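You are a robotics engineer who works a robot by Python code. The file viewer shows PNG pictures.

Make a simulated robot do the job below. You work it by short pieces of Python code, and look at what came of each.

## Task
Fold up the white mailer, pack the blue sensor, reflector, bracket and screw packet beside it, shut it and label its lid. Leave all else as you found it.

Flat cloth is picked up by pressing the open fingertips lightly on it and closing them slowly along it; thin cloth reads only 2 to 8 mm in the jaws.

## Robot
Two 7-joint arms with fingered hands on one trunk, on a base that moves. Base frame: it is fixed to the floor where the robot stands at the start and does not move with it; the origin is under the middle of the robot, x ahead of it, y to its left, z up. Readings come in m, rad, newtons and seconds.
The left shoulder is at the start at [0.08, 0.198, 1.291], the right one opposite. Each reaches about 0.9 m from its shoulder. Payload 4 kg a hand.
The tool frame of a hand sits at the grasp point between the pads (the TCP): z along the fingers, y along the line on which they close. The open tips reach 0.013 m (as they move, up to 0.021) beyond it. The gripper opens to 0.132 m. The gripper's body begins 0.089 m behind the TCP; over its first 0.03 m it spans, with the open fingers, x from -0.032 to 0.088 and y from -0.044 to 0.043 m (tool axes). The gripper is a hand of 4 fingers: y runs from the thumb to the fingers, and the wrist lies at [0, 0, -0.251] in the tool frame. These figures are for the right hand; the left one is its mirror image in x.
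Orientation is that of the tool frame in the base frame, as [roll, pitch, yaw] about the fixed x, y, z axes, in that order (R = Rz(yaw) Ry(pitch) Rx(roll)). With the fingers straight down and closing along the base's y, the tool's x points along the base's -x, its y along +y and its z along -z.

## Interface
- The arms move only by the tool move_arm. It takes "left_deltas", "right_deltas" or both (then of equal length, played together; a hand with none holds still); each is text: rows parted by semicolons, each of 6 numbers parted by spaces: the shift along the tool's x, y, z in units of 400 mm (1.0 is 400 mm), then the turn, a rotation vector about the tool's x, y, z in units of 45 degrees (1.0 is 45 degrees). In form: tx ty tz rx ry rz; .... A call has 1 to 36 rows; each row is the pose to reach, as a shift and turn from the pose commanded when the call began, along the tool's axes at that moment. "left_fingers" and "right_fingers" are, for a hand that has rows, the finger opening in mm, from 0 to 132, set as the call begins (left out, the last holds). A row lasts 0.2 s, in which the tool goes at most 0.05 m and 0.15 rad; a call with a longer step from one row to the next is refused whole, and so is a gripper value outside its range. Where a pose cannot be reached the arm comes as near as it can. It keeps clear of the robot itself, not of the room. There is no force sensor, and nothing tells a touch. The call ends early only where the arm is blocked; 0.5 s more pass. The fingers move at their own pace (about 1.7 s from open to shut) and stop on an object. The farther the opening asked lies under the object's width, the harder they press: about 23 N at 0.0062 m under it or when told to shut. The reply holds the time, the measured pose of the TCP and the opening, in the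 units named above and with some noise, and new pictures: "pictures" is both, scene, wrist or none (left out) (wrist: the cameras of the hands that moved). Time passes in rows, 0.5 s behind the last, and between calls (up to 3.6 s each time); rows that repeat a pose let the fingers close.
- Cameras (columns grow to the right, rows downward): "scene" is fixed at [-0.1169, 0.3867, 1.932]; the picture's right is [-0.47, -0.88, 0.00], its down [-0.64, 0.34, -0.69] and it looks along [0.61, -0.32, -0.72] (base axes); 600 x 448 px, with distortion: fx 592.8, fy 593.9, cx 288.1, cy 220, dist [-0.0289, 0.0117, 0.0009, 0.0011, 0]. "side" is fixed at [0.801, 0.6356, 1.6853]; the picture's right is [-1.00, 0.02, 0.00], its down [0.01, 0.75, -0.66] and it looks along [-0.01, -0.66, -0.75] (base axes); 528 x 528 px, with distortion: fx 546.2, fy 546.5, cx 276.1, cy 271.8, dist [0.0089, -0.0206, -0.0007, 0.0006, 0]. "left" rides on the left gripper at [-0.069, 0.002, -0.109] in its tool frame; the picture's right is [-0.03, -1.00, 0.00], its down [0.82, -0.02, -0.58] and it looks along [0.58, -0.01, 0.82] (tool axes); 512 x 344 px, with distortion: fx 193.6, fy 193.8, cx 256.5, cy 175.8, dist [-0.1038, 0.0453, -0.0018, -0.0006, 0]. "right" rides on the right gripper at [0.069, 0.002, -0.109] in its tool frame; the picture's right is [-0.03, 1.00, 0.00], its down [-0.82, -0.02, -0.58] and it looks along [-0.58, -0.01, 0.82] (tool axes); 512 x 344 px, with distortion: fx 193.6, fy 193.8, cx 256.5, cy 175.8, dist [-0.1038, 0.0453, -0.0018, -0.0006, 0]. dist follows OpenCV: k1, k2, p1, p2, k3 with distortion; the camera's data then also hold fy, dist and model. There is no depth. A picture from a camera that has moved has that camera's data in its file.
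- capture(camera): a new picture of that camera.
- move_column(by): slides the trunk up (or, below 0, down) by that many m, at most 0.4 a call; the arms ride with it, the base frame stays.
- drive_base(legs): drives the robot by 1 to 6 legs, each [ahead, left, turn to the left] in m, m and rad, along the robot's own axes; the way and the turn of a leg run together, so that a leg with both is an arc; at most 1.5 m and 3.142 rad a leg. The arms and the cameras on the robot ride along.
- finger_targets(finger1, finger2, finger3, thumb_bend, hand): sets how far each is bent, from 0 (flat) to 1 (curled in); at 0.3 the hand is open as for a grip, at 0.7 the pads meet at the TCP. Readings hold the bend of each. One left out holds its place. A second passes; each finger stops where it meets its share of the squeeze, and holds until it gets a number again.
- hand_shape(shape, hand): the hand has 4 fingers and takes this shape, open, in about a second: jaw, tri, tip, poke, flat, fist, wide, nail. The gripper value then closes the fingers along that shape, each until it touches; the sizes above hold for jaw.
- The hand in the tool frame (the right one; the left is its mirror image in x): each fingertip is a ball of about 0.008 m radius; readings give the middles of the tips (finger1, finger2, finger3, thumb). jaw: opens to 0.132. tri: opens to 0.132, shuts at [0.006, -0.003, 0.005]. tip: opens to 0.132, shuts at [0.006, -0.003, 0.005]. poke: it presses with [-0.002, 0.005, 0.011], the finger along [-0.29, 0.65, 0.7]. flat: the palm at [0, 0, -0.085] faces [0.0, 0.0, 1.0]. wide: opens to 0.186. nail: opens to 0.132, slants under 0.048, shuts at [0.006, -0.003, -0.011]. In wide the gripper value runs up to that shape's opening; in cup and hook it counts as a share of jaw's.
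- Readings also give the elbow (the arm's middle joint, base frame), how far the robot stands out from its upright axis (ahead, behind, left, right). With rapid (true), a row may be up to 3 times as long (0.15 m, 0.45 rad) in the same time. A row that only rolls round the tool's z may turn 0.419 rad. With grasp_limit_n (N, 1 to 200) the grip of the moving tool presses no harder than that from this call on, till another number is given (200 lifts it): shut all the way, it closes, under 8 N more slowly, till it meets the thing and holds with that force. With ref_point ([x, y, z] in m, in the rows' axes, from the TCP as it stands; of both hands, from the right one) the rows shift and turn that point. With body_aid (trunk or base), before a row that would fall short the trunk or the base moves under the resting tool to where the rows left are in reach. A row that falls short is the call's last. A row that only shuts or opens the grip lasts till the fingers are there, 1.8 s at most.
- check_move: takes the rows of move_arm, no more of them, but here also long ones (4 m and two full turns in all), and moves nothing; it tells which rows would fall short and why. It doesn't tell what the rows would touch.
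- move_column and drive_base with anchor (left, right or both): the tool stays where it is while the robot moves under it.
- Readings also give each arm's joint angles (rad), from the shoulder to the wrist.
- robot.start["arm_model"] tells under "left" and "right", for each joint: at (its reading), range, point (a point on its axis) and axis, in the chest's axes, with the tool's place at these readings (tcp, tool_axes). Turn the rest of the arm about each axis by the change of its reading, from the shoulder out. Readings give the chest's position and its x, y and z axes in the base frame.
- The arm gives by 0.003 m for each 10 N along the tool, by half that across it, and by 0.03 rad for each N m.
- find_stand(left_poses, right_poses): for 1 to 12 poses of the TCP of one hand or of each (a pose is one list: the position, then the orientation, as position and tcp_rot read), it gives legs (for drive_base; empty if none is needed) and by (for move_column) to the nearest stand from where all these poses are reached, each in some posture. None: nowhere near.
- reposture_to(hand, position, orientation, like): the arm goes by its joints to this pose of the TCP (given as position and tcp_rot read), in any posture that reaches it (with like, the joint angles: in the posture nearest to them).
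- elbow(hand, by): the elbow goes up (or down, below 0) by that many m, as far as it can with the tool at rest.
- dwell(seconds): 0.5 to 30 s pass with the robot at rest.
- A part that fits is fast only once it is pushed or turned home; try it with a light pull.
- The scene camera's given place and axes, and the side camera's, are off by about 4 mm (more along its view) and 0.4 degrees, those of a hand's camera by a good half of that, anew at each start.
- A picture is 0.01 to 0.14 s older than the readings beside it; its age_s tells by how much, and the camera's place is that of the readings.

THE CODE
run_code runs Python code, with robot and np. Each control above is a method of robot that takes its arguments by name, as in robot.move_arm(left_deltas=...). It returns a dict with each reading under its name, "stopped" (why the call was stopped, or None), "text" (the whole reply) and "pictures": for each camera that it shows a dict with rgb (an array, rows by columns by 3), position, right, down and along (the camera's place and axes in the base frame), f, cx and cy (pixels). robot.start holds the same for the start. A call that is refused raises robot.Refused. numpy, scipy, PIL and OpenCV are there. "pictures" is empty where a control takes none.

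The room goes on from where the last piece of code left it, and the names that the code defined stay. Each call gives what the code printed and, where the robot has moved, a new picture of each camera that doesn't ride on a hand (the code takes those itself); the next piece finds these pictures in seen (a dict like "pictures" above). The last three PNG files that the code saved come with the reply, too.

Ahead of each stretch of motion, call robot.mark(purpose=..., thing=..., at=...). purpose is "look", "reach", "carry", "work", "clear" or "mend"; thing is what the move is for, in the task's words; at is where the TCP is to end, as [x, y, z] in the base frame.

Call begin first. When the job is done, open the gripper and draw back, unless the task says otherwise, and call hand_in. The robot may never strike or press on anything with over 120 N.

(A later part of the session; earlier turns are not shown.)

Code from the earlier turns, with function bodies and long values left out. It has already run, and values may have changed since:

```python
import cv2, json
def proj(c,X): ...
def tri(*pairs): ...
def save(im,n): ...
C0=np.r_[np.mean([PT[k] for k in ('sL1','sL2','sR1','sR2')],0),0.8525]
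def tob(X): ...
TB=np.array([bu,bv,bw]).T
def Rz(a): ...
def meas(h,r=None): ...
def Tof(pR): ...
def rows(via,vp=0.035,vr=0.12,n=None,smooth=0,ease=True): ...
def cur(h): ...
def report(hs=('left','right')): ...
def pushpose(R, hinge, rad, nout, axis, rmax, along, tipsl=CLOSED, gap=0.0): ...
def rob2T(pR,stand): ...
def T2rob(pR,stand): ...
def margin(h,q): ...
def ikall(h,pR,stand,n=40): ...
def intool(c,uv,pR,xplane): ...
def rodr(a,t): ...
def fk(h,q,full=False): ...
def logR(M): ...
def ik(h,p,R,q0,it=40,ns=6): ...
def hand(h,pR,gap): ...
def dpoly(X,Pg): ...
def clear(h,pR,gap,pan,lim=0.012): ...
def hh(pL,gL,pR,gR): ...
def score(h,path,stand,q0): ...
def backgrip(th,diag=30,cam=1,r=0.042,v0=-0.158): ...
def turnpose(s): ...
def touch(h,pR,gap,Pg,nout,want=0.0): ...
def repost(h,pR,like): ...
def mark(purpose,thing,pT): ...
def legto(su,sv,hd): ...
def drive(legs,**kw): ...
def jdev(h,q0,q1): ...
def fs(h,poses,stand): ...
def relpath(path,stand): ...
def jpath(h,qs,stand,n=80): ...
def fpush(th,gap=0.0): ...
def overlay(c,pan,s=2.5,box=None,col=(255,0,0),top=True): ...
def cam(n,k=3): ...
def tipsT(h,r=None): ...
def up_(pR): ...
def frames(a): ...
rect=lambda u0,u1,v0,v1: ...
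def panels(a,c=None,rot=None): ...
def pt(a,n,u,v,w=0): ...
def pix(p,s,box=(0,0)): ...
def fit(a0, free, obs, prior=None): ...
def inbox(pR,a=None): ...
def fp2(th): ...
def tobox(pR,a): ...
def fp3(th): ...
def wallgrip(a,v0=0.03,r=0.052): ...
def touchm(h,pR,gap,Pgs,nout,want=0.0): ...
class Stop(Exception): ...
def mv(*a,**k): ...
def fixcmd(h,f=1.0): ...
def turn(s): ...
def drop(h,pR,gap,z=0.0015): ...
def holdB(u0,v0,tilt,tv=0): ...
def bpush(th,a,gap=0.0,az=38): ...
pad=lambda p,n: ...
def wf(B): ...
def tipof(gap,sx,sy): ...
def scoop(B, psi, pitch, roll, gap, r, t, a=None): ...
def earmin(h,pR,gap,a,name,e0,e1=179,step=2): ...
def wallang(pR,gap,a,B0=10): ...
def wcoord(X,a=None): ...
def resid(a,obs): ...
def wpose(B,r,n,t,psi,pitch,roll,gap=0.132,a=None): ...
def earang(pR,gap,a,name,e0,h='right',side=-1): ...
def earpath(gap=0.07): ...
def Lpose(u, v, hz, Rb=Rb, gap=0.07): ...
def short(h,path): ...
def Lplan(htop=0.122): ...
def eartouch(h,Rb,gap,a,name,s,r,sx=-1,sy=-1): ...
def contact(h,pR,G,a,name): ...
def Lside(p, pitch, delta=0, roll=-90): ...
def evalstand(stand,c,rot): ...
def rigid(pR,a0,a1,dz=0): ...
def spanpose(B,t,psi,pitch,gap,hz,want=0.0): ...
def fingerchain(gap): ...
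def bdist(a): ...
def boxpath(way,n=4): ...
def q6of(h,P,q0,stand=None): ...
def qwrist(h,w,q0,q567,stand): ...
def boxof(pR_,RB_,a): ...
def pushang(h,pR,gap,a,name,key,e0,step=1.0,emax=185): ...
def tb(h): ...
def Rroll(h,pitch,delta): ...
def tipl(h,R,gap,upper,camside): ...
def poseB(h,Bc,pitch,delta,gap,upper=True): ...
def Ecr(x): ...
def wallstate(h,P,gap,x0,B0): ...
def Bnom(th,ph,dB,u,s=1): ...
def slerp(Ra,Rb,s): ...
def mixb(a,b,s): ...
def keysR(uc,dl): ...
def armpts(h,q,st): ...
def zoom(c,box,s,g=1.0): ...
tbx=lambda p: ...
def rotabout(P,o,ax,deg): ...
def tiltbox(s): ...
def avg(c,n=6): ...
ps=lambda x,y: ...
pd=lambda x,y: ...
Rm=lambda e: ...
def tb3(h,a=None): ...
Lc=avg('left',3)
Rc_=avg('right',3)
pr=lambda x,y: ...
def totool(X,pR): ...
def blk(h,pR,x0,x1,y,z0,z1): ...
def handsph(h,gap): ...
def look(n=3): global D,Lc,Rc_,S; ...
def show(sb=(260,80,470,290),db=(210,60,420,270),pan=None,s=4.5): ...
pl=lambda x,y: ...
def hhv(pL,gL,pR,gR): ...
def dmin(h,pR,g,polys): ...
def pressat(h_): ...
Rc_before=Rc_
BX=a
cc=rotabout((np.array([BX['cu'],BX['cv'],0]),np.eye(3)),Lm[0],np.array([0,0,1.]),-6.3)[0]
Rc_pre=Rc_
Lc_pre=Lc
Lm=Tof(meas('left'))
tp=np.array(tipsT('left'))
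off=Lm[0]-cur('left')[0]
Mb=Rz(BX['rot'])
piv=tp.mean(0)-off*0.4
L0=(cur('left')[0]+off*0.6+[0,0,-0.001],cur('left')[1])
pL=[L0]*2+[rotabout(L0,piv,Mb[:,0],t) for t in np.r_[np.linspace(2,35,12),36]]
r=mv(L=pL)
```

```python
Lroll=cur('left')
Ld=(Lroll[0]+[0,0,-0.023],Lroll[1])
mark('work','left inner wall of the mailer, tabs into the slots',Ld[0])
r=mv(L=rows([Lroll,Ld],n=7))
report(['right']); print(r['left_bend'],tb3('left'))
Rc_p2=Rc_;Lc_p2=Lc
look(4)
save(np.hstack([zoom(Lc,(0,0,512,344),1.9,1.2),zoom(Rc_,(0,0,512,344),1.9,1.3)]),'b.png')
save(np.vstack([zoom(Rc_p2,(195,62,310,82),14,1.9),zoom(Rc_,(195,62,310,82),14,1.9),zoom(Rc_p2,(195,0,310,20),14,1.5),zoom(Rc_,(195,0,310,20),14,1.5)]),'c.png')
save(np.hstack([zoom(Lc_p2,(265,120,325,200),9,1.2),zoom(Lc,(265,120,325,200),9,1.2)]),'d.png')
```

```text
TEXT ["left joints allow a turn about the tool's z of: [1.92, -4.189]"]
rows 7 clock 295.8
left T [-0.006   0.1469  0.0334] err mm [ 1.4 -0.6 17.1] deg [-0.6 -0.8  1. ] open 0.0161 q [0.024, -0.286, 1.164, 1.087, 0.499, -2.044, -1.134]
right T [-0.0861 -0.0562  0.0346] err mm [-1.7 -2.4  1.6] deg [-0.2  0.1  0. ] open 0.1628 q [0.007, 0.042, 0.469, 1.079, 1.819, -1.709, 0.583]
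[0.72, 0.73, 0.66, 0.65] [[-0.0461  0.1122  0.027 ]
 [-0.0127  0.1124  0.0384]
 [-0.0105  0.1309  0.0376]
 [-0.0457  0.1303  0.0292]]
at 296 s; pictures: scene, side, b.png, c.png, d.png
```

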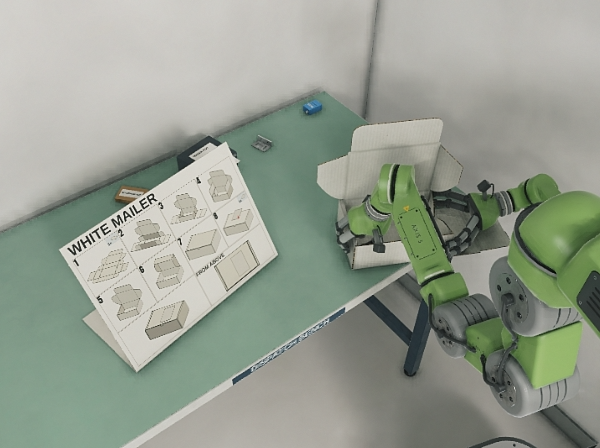

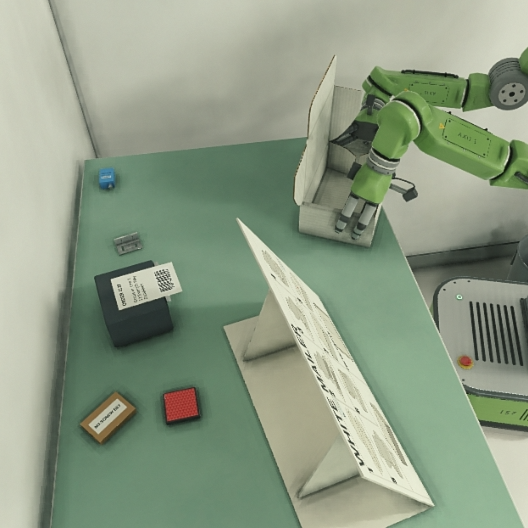

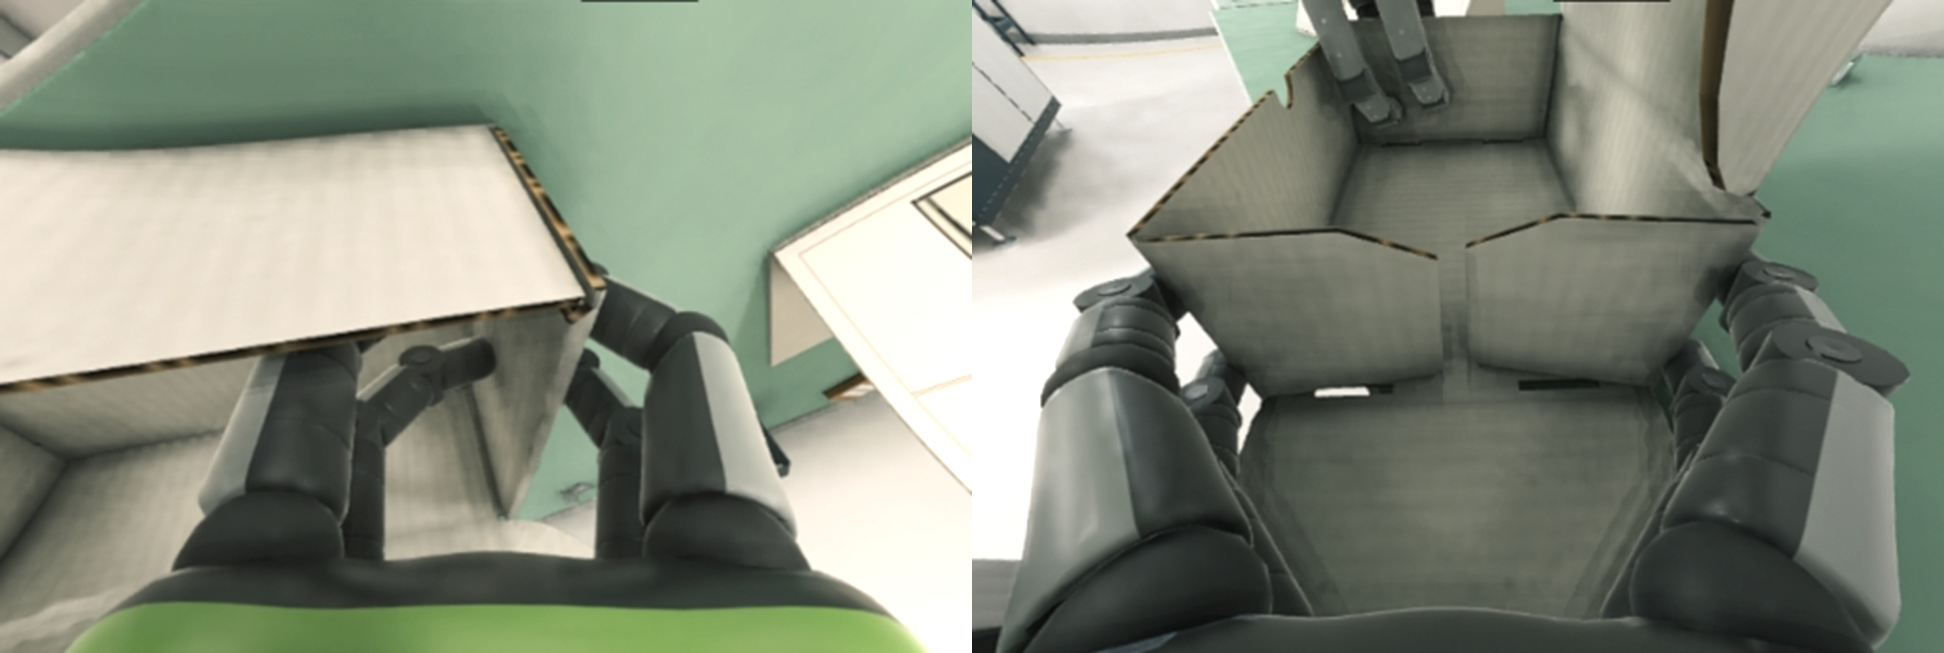

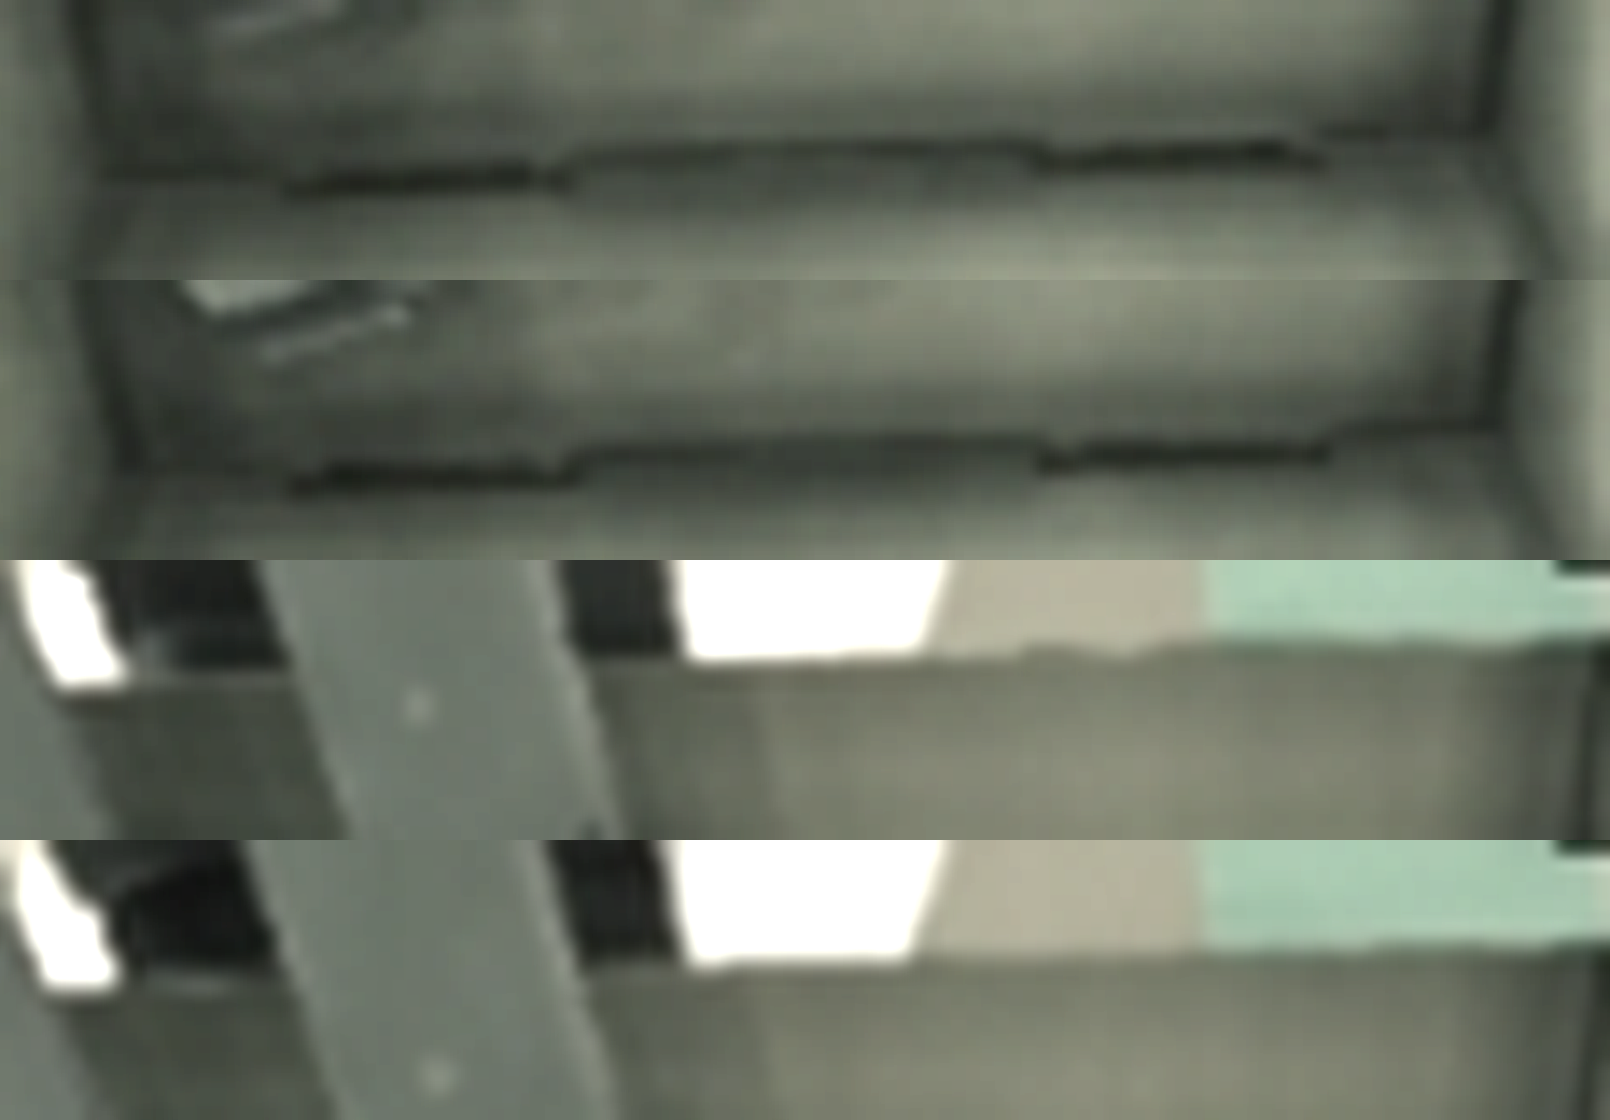

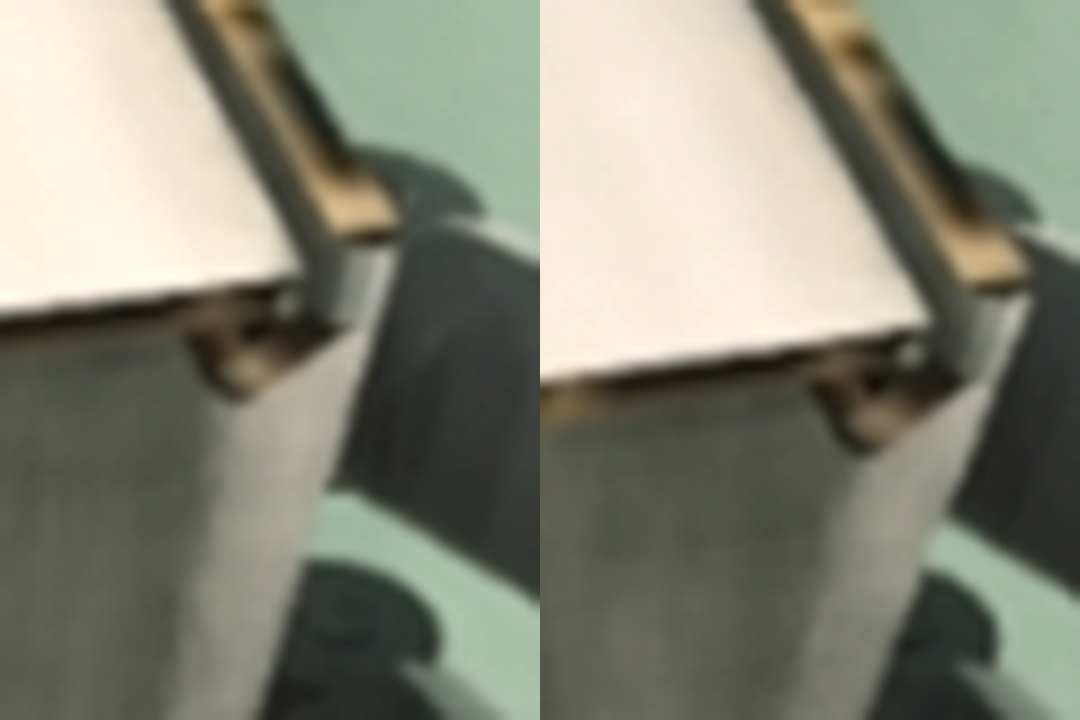

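```python
def tB(*pairs):
    X,e=tri(*pairs); return np.round(tobox((tob(X),np.eye(3)),BX)[0]*1000,1),e
A_=lambda x,y:pix((x,y),11,(195,120)); B_=lambda x,y:pix((x-660,y),11,(265,120))
for n,p1_,p2_ in [('strip inner',(150,372),(955,490)),('strip outer',(350,352),(1085,403)),('outer top out',(400,245),(1145,295)),('outer top in',(335,240),(1075,300)),('F corner',(305,268),(1020,332))]:
    print(n,tB((Lc_pre,A_(*p1_)),(Lc_p2,B_(*p2_))))
print('bottom',tB((Lc_pre,pl(550,132)),(Lc_p2,pl(494,126))))
print(np.round(panels(dict(cu=0,cv=0,rot=0))['eFL'],4),np.round(panels(dict(cu=0,cv=0,rot=0))['iL'],4),np.round(panels(dict(cu=0,cv=0,rot=0))['oL'],4))
save(np.hstack([zoom(Lc,(235,160,325,290),8,1.5),zoom(Lc_p2,(235,160,325,290),8,1.5)]),'c.png')
```

```text
strip inner (array([-78.5, 117.2,  84.7]), [0.0, 0.0])
strip outer (array([-78.5, 122.6,  81.8]), [0.0002, 0.0002])
outer top out (array([-82.3, 124.1,  80.8]), [0.0005, 0.0005])
outer top in (array([-82. , 121.9,  80.7]), [0.0002, 0.0002])
F corner (array([-80.4, 120.6,  80.4]), [0.0, 0.0])
bottom (array([-82.2, 124.7,   9. ]), [0.0, 0.0])
[[-0.0795  0.115   0.    ]
 [-0.154   0.115   0.    ]
 [-0.151   0.166   0.    ]
 [-0.138   0.189   0.    ]
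 [-0.0805  0.189   0.    ]] [[-0.075  0.204  0.   ]
 [ 0.075  0.204  0.   ]
 [ 0.071  0.282  0.   ]
 [-0.071  0.282  0.   ]] [[-0.0775  0.1175  0.    ]
 [ 0.0775  0.1175  0.    ]
 [ 0.0775  0.197   0.    ]
 [-0.0775  0.197   0.    ]]
at 296 s; pictures: c.png
```

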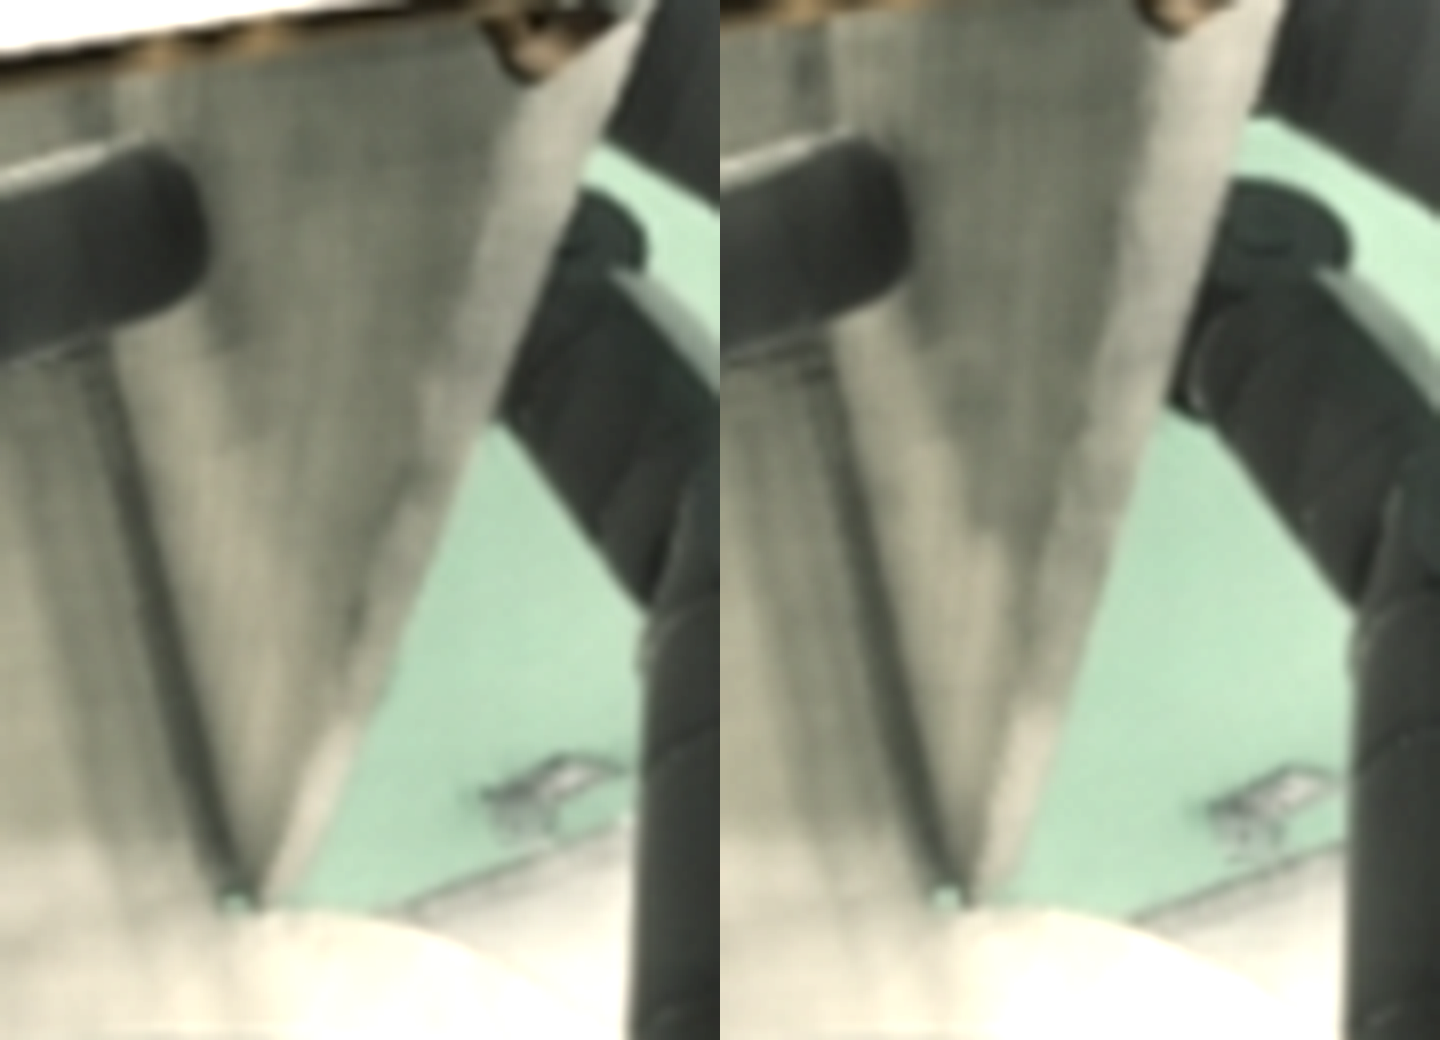

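```python
def rect(c,u0,u1,v0,v1,h,res,a=None,g=1.0):
    a=a or BX; us=np.arange(u0,u1,res); vs=np.arange(v1,v0,-res); U,V=np.meshgrid(us,vs)
    M=Rz(a['rot']); P=np.stack([U,V,np.full_like(U,h)],-1).reshape(-1,3)@M.T+[a['cu'],a['cv'],0]
    X=P@TB.T+C0; q=proj(c,X).reshape(U.shape+(2,)).astype(np.float32)
    return np.clip(cv2.remap(c['rgb'],q[...,0],q[...,1],cv2.INTER_CUBIC).astype(float)*g,0,255).astype(np.uint8)
Rc_=avg('right',12)
im=rect(Rc_,-0.09,0.09,-0.135,-0.085,0.001,0.0001,g=1.8)
for k,v in enumerate(np.arange(-0.085,-0.1351,-0.005)): cv2.line(im,(0,k*50),(25,k*50),(255,0,0),1); cv2.putText(im,'%d'%round(v*1000),(28,k*50+5),0,0.5,(255,0,0))
im2=rect(Rc_,-0.09,0.09,0.09,0.14,0.001,0.0001,g=1.9)
for k,v in enumerate(np.arange(0.14,0.0899,-0.005)): cv2.line(im2,(0,k*50),(25,k*50),(255,0,0),1); cv2.putText(im2,'%d'%round(v*1000),(28,k*50+5),0,0.5,(255,0,0))
save(np.vstack([im2[:500,:1800],im[:500,:1800]]),'c.png')
print(tobox((tob(Rc_['position']),np.eye(3)),BX)[0])
```

```text
[ 0.0036 -0.1879  0.1277]
at 296 s; pictures: c.png
```

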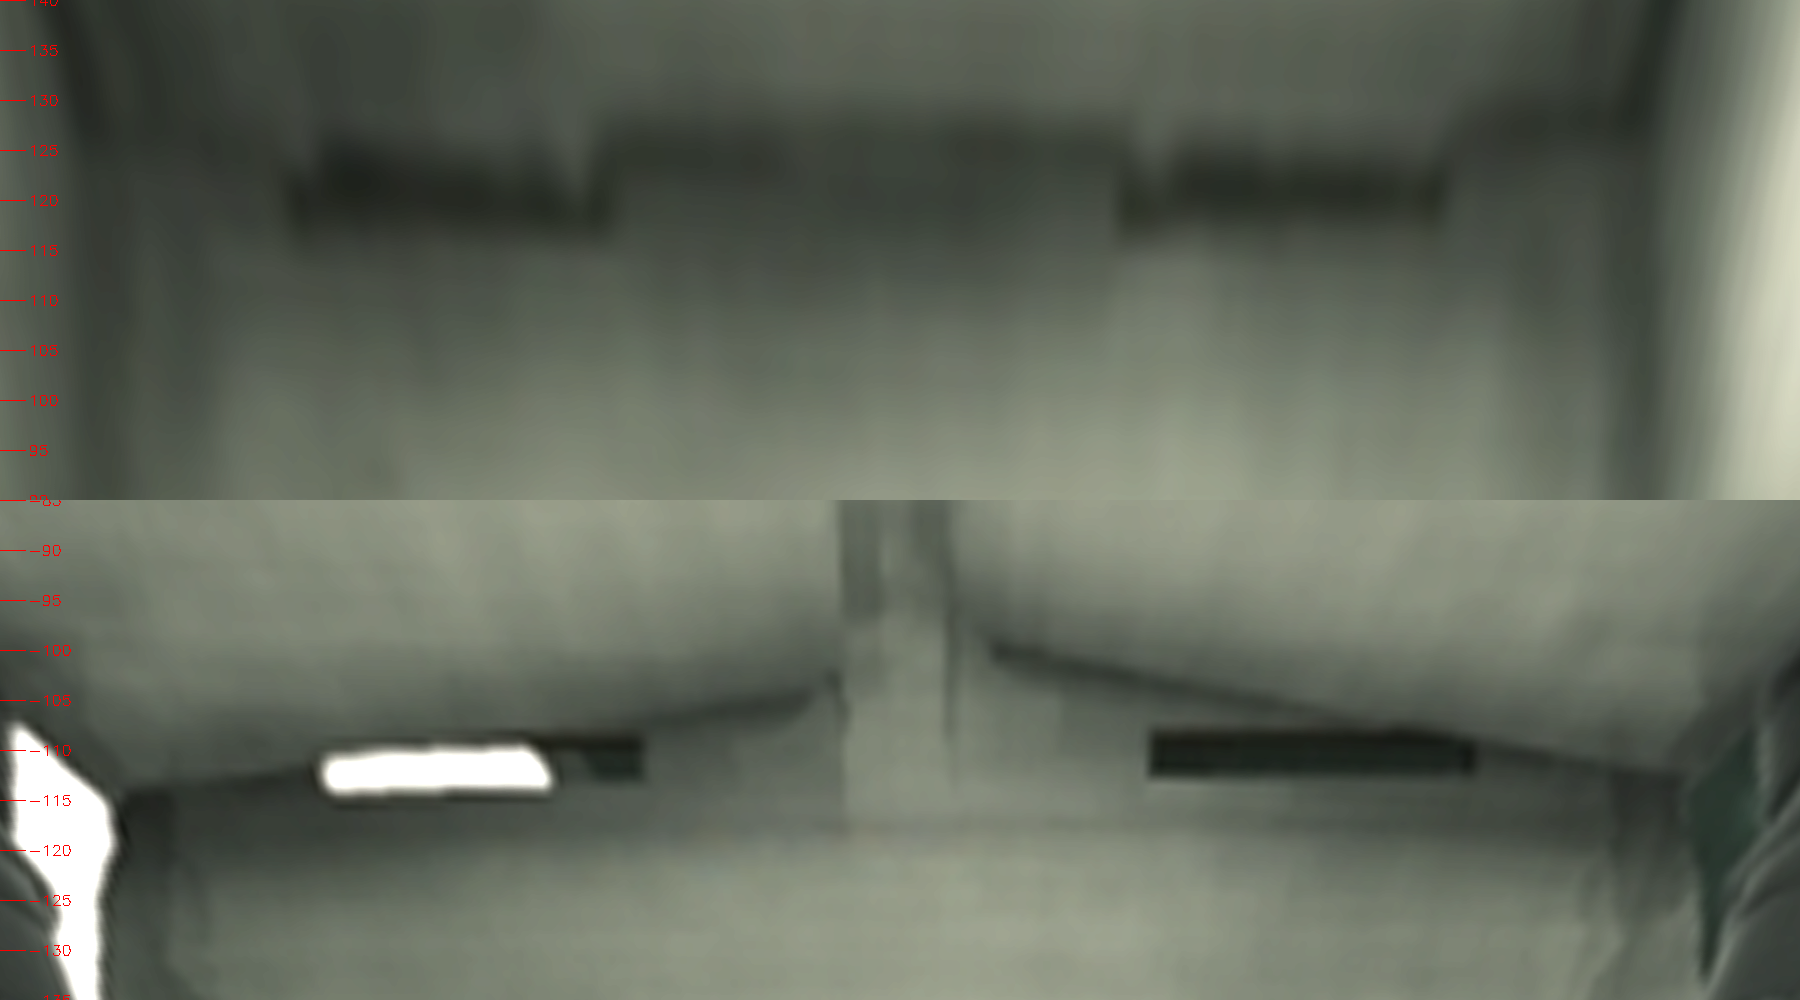

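```python
aB=dict(BX,cu=-0.0408,cv=0.0313,rot=-29.7)
print(tobox((tob(Rc_before['position']),np.eye(3)),aB)[0])
im=rect(Rc_before,-0.09,0.09,0.085,0.145,0.001,0.0001,a=aB,g=1.6)
for k,v in enumerate(np.arange(0.145,0.0849,-0.005)): cv2.line(im,(0,k*50),(25,k*50),(255,0,0),1); cv2.putText(im,'%d'%round(v*1000),(28,k*50+5),0,0.5,(255,0,0))
save(im,'c.png')
save(zoom(Rc_before,(175,95,255,195),10,1.6),'d.png')
```

```text
[-0.045   0.0595  0.1824]
at 296 s; pictures: c.png, d.png
```

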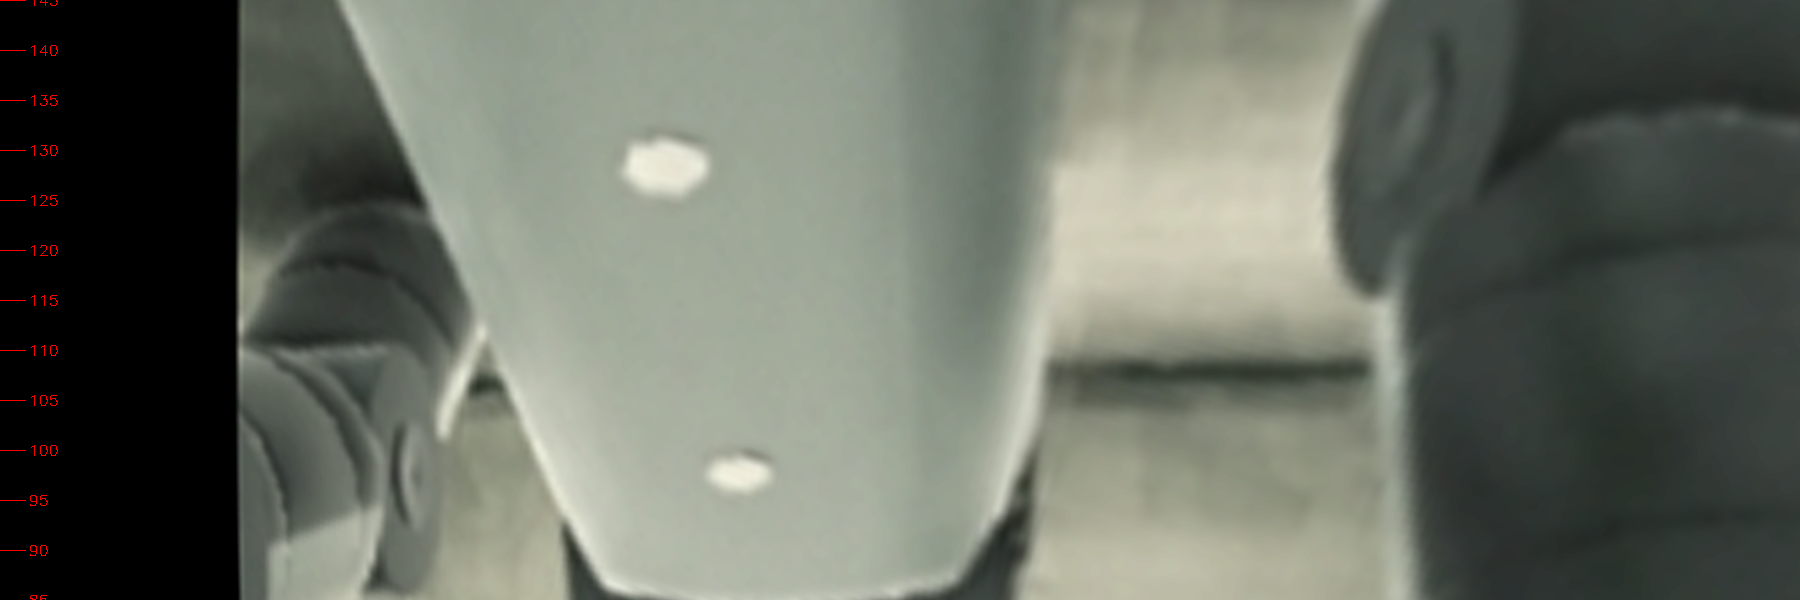

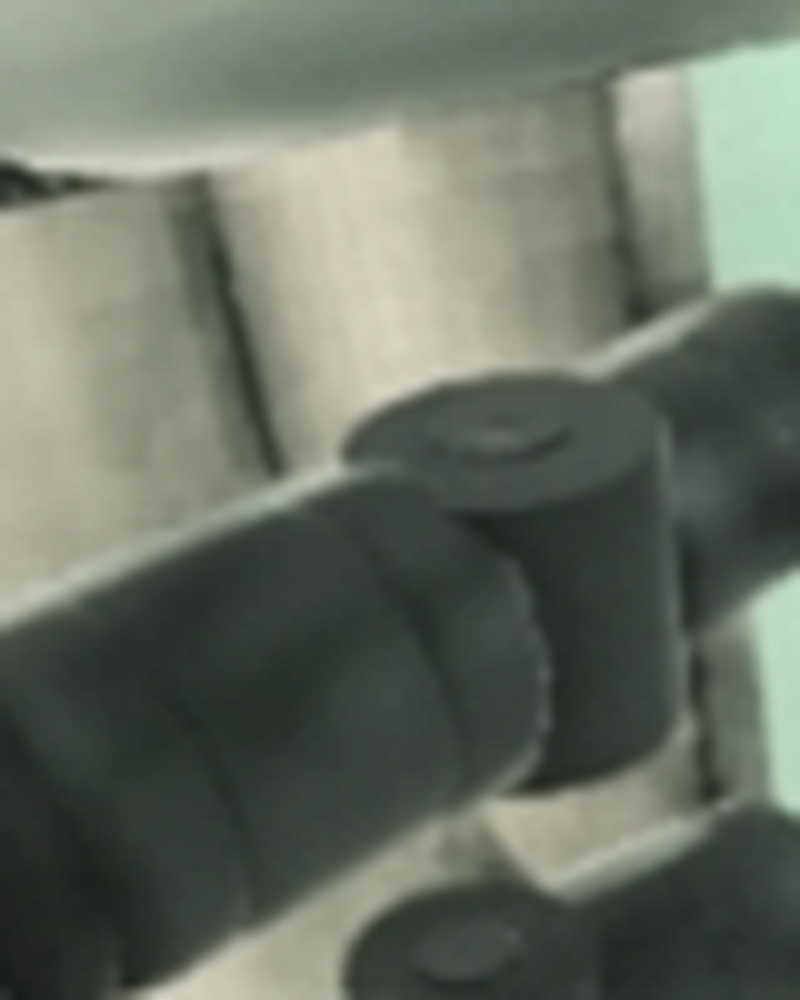

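```python
Lm=Tof(meas('left')); tp=np.array(tipsT('left')); Mb=Rz(BX['rot'])
Lup=(np.array([Lm[0][0]-0.001,Lm[0][1],Lm[0][2]-0.001]),cur('left')[1]); piv=tp.mean(0)+(Lup[0]-Lm[0])
Lback=rotabout(Lup,piv,Mb[:,0],-24)
pL=rows([cur('left'),Lup],n=4)+rows([Lup,Lback],n=9)
mark('work','left side wall of the mailer, room for pressing',Lback[0])
r=mv(L=pL); print(r['left_bend'],tb3('left'),np.round(tobox(Lback,BX)[1][:,2],2))
Rs=tobox(cur('right'),BX); RB=Rs[1]
pan=panels(BX)
a1=inbox(((0.0,-0.162,0.046),RB))
mark('reach','top of the left side wall of the mailer',a1[0])
r=mv(R=[cur('right')]*2+rows([cur('right'),a1],n=5),rf=186,grasp_limit_n=200)
Rn=Rz(-3)@Rroll('right',56,1)
w2=[a1,inbox(((-0.010,-0.187,0.052),RB)),inbox(((-0.030,-0.187,0.072),slerp(Rn,RB,0.9)))]
p2=rows(w2,n=13)
print([clear('right',p,0.186,pan,0.015) for p in p2[::3]])
r=mv(R=p2,rf=0)
print(r['right_bend'],r['left_bend'])
look();show()
```

```text
TEXT ["left joints allow a turn about the tool's z of: [2.094, -4.363]"]
rows 13 clock 298.7
left T [-0.0038  0.1494  0.0375] err mm [2.9 2.  3. ] deg [ 0.7 -0.4  0.2] open 0.0159 q [0.257, -0.197, 1.246, 0.869, 1.011, -2.175, -1.145]
[0.71, 0.71, 0.68, 0.65] [[-0.0458  0.1115  0.0326]
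 [-0.0106  0.1123  0.0412]
 [-0.0104  0.1311  0.0359]
 [-0.0449  0.1312  0.0283]] [ 0.24 -0.17 -0.96]
TEXT ["right joints allow a turn about the tool's z of: [2.443, -3.665]"]
rows 7 clock 302.0
right T [-0.1183 -0.1085  0.0459] err mm [ 0.1  0.8 -0.1] deg [-0.2  0.1  0.2] open 0.1846 q [0.159, -0.019, 0.531, 1.122, 1.929, -1.925, 0.684]
[[], [], [], [], []]
TEXT ["right joints allow a turn about the tool's z of: [2.443, -3.84]"]
rows 13 clock 305.1
right T [-0.1554 -0.1164  0.0716] err mm [ 1.4 -0.4 -0.4] deg [-0.1  0.1 -0. ] open 0.1069 q [0.209, -0.117, 0.632, 1.246, 1.998, -2.128, 0.752]
[0.39, 0.38, 0.4, 0.37] [0.72, 0.72, 0.67, 0.65]
at 306 s; pictures: scene, side, a.png, b.png
```

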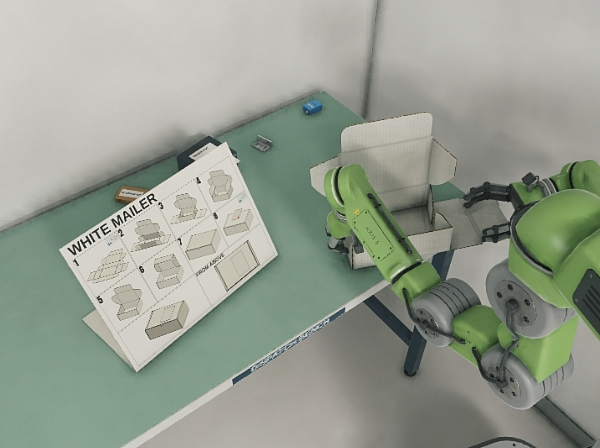

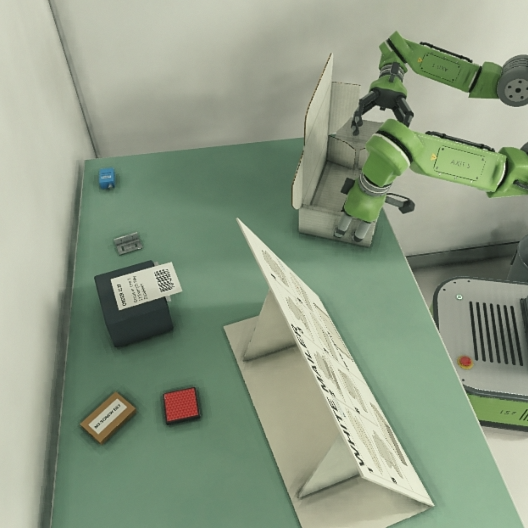

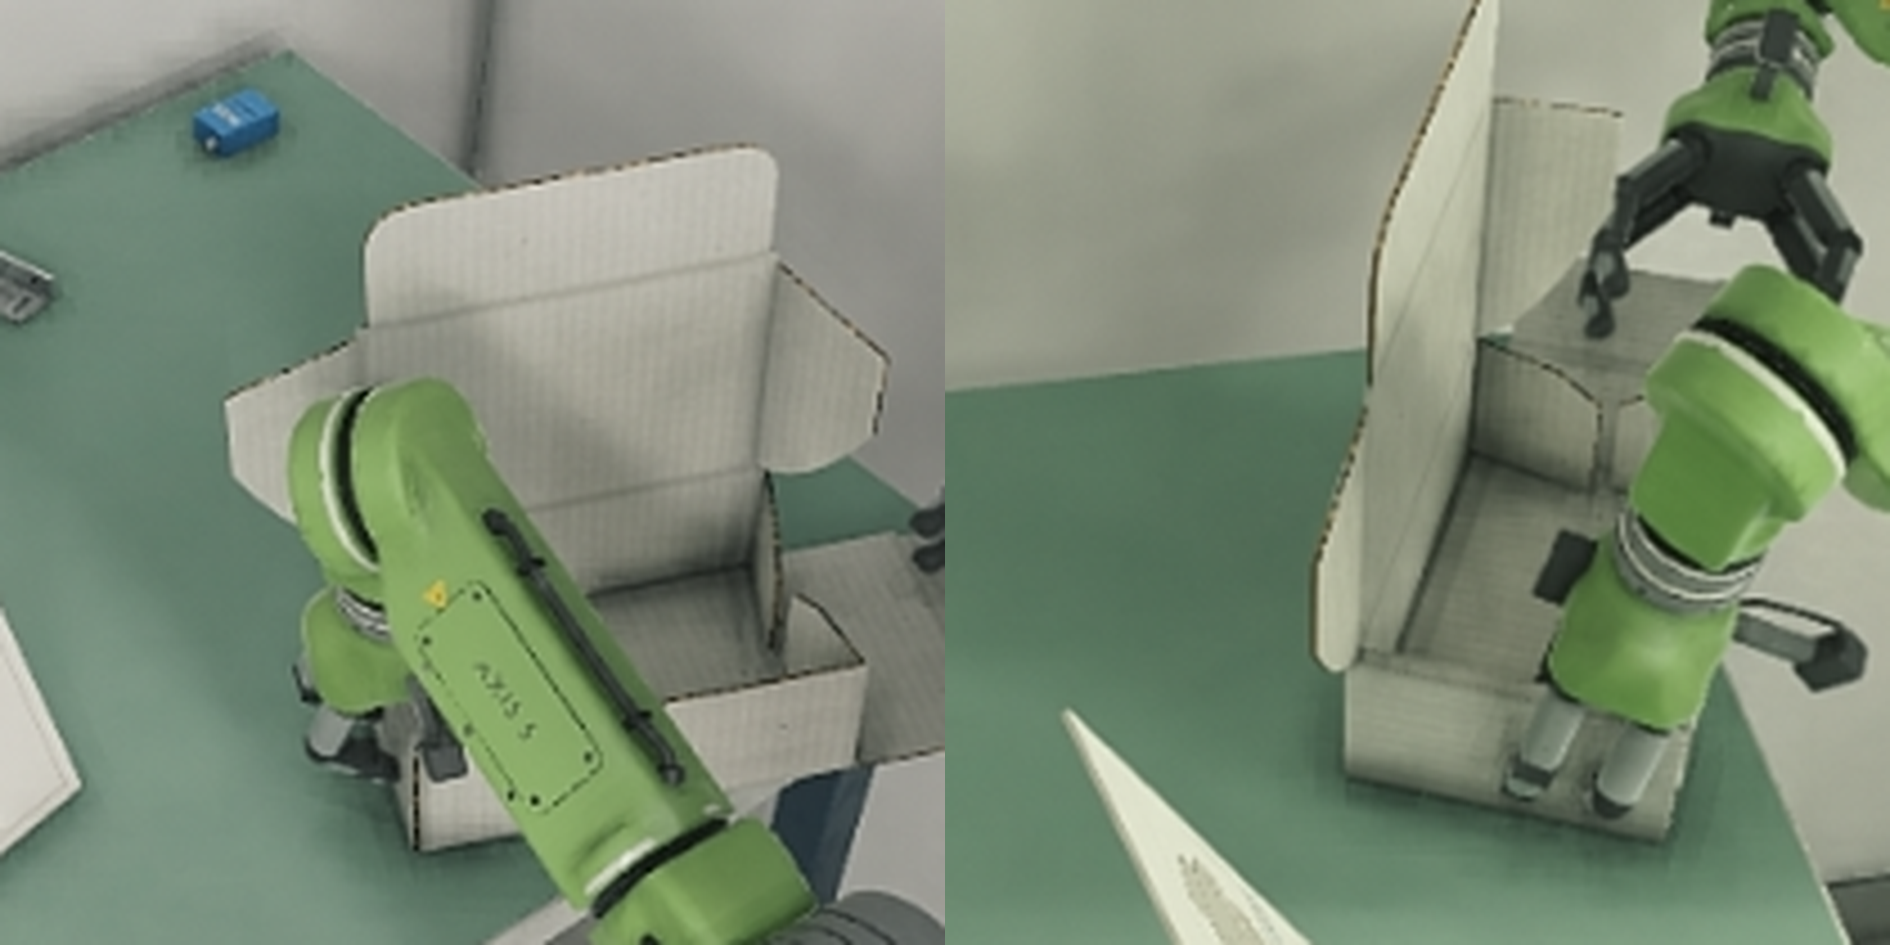

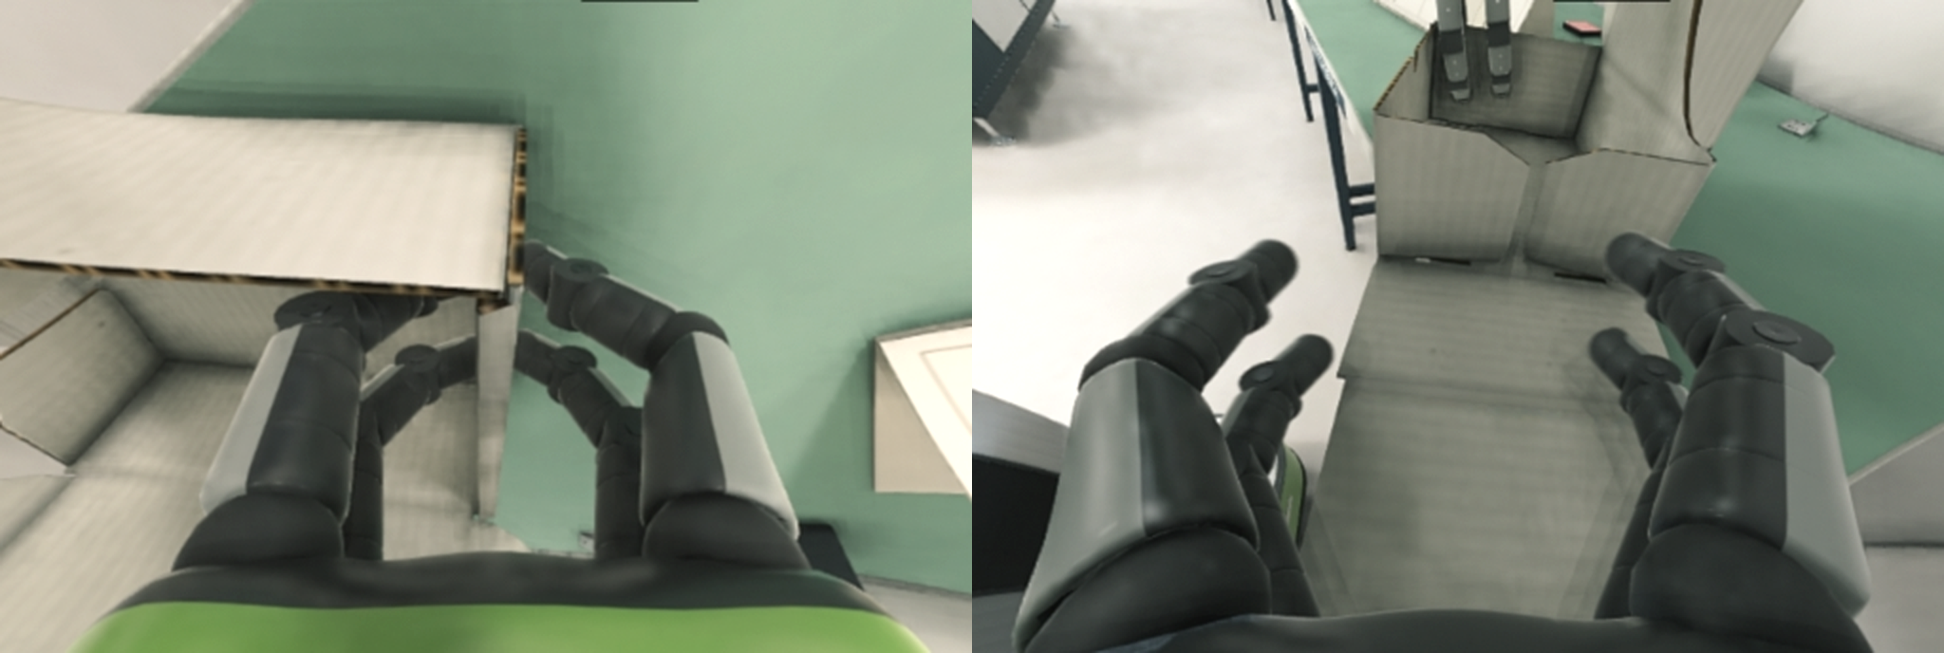

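```python
Mb=Rz(BX['rot']); o=np.array([BX['cu'],BX['cv'],0])+Mb@[0,0.125,0.008]
Lq=rotabout(cur('left'),o,Mb[:,0],5); tpc=np.array(tipsT('left')).mean(0)
Lq=rotabout(Lq,tpc+Mb@[0,-0.002,0],Mb[:,0],3)
mark('work','mailer, flat on the bench',Lq[0])
r=mv(L=rows([cur('left'),Lq],n=5)); report(['right']); print(r['right_bend'],tb3('left'))
look();show()
```

```text
TEXT ["left joints allow a turn about the tool's z of: [2.094, -4.189]"]
rows 5 clock 307.4
left T [-0.0059  0.1471  0.0364] err mm [2.  1.6 3.1] deg [ 0.3 -0.4  0.3] open 0.0152 q [0.176, -0.243, 1.236, 0.956, 0.843, -2.133, -1.141]
right T [-0.1555 -0.1165  0.0717] err mm [ 1.3 -0.4 -0.3] deg [ 0.   0.1 -0. ] open 0.0398 q [0.209, -0.117, 0.632, 1.244, 1.998, -2.128, 0.752]
[0.58, 0.58, 0.6, 0.57] [[-0.0459  0.1129  0.0322]
 [-0.0122  0.1121  0.0425]
 [-0.0111  0.1307  0.0356]
 [-0.045   0.1298  0.0278]]
at 308 s; pictures: scene, side, a.png, b.png
```

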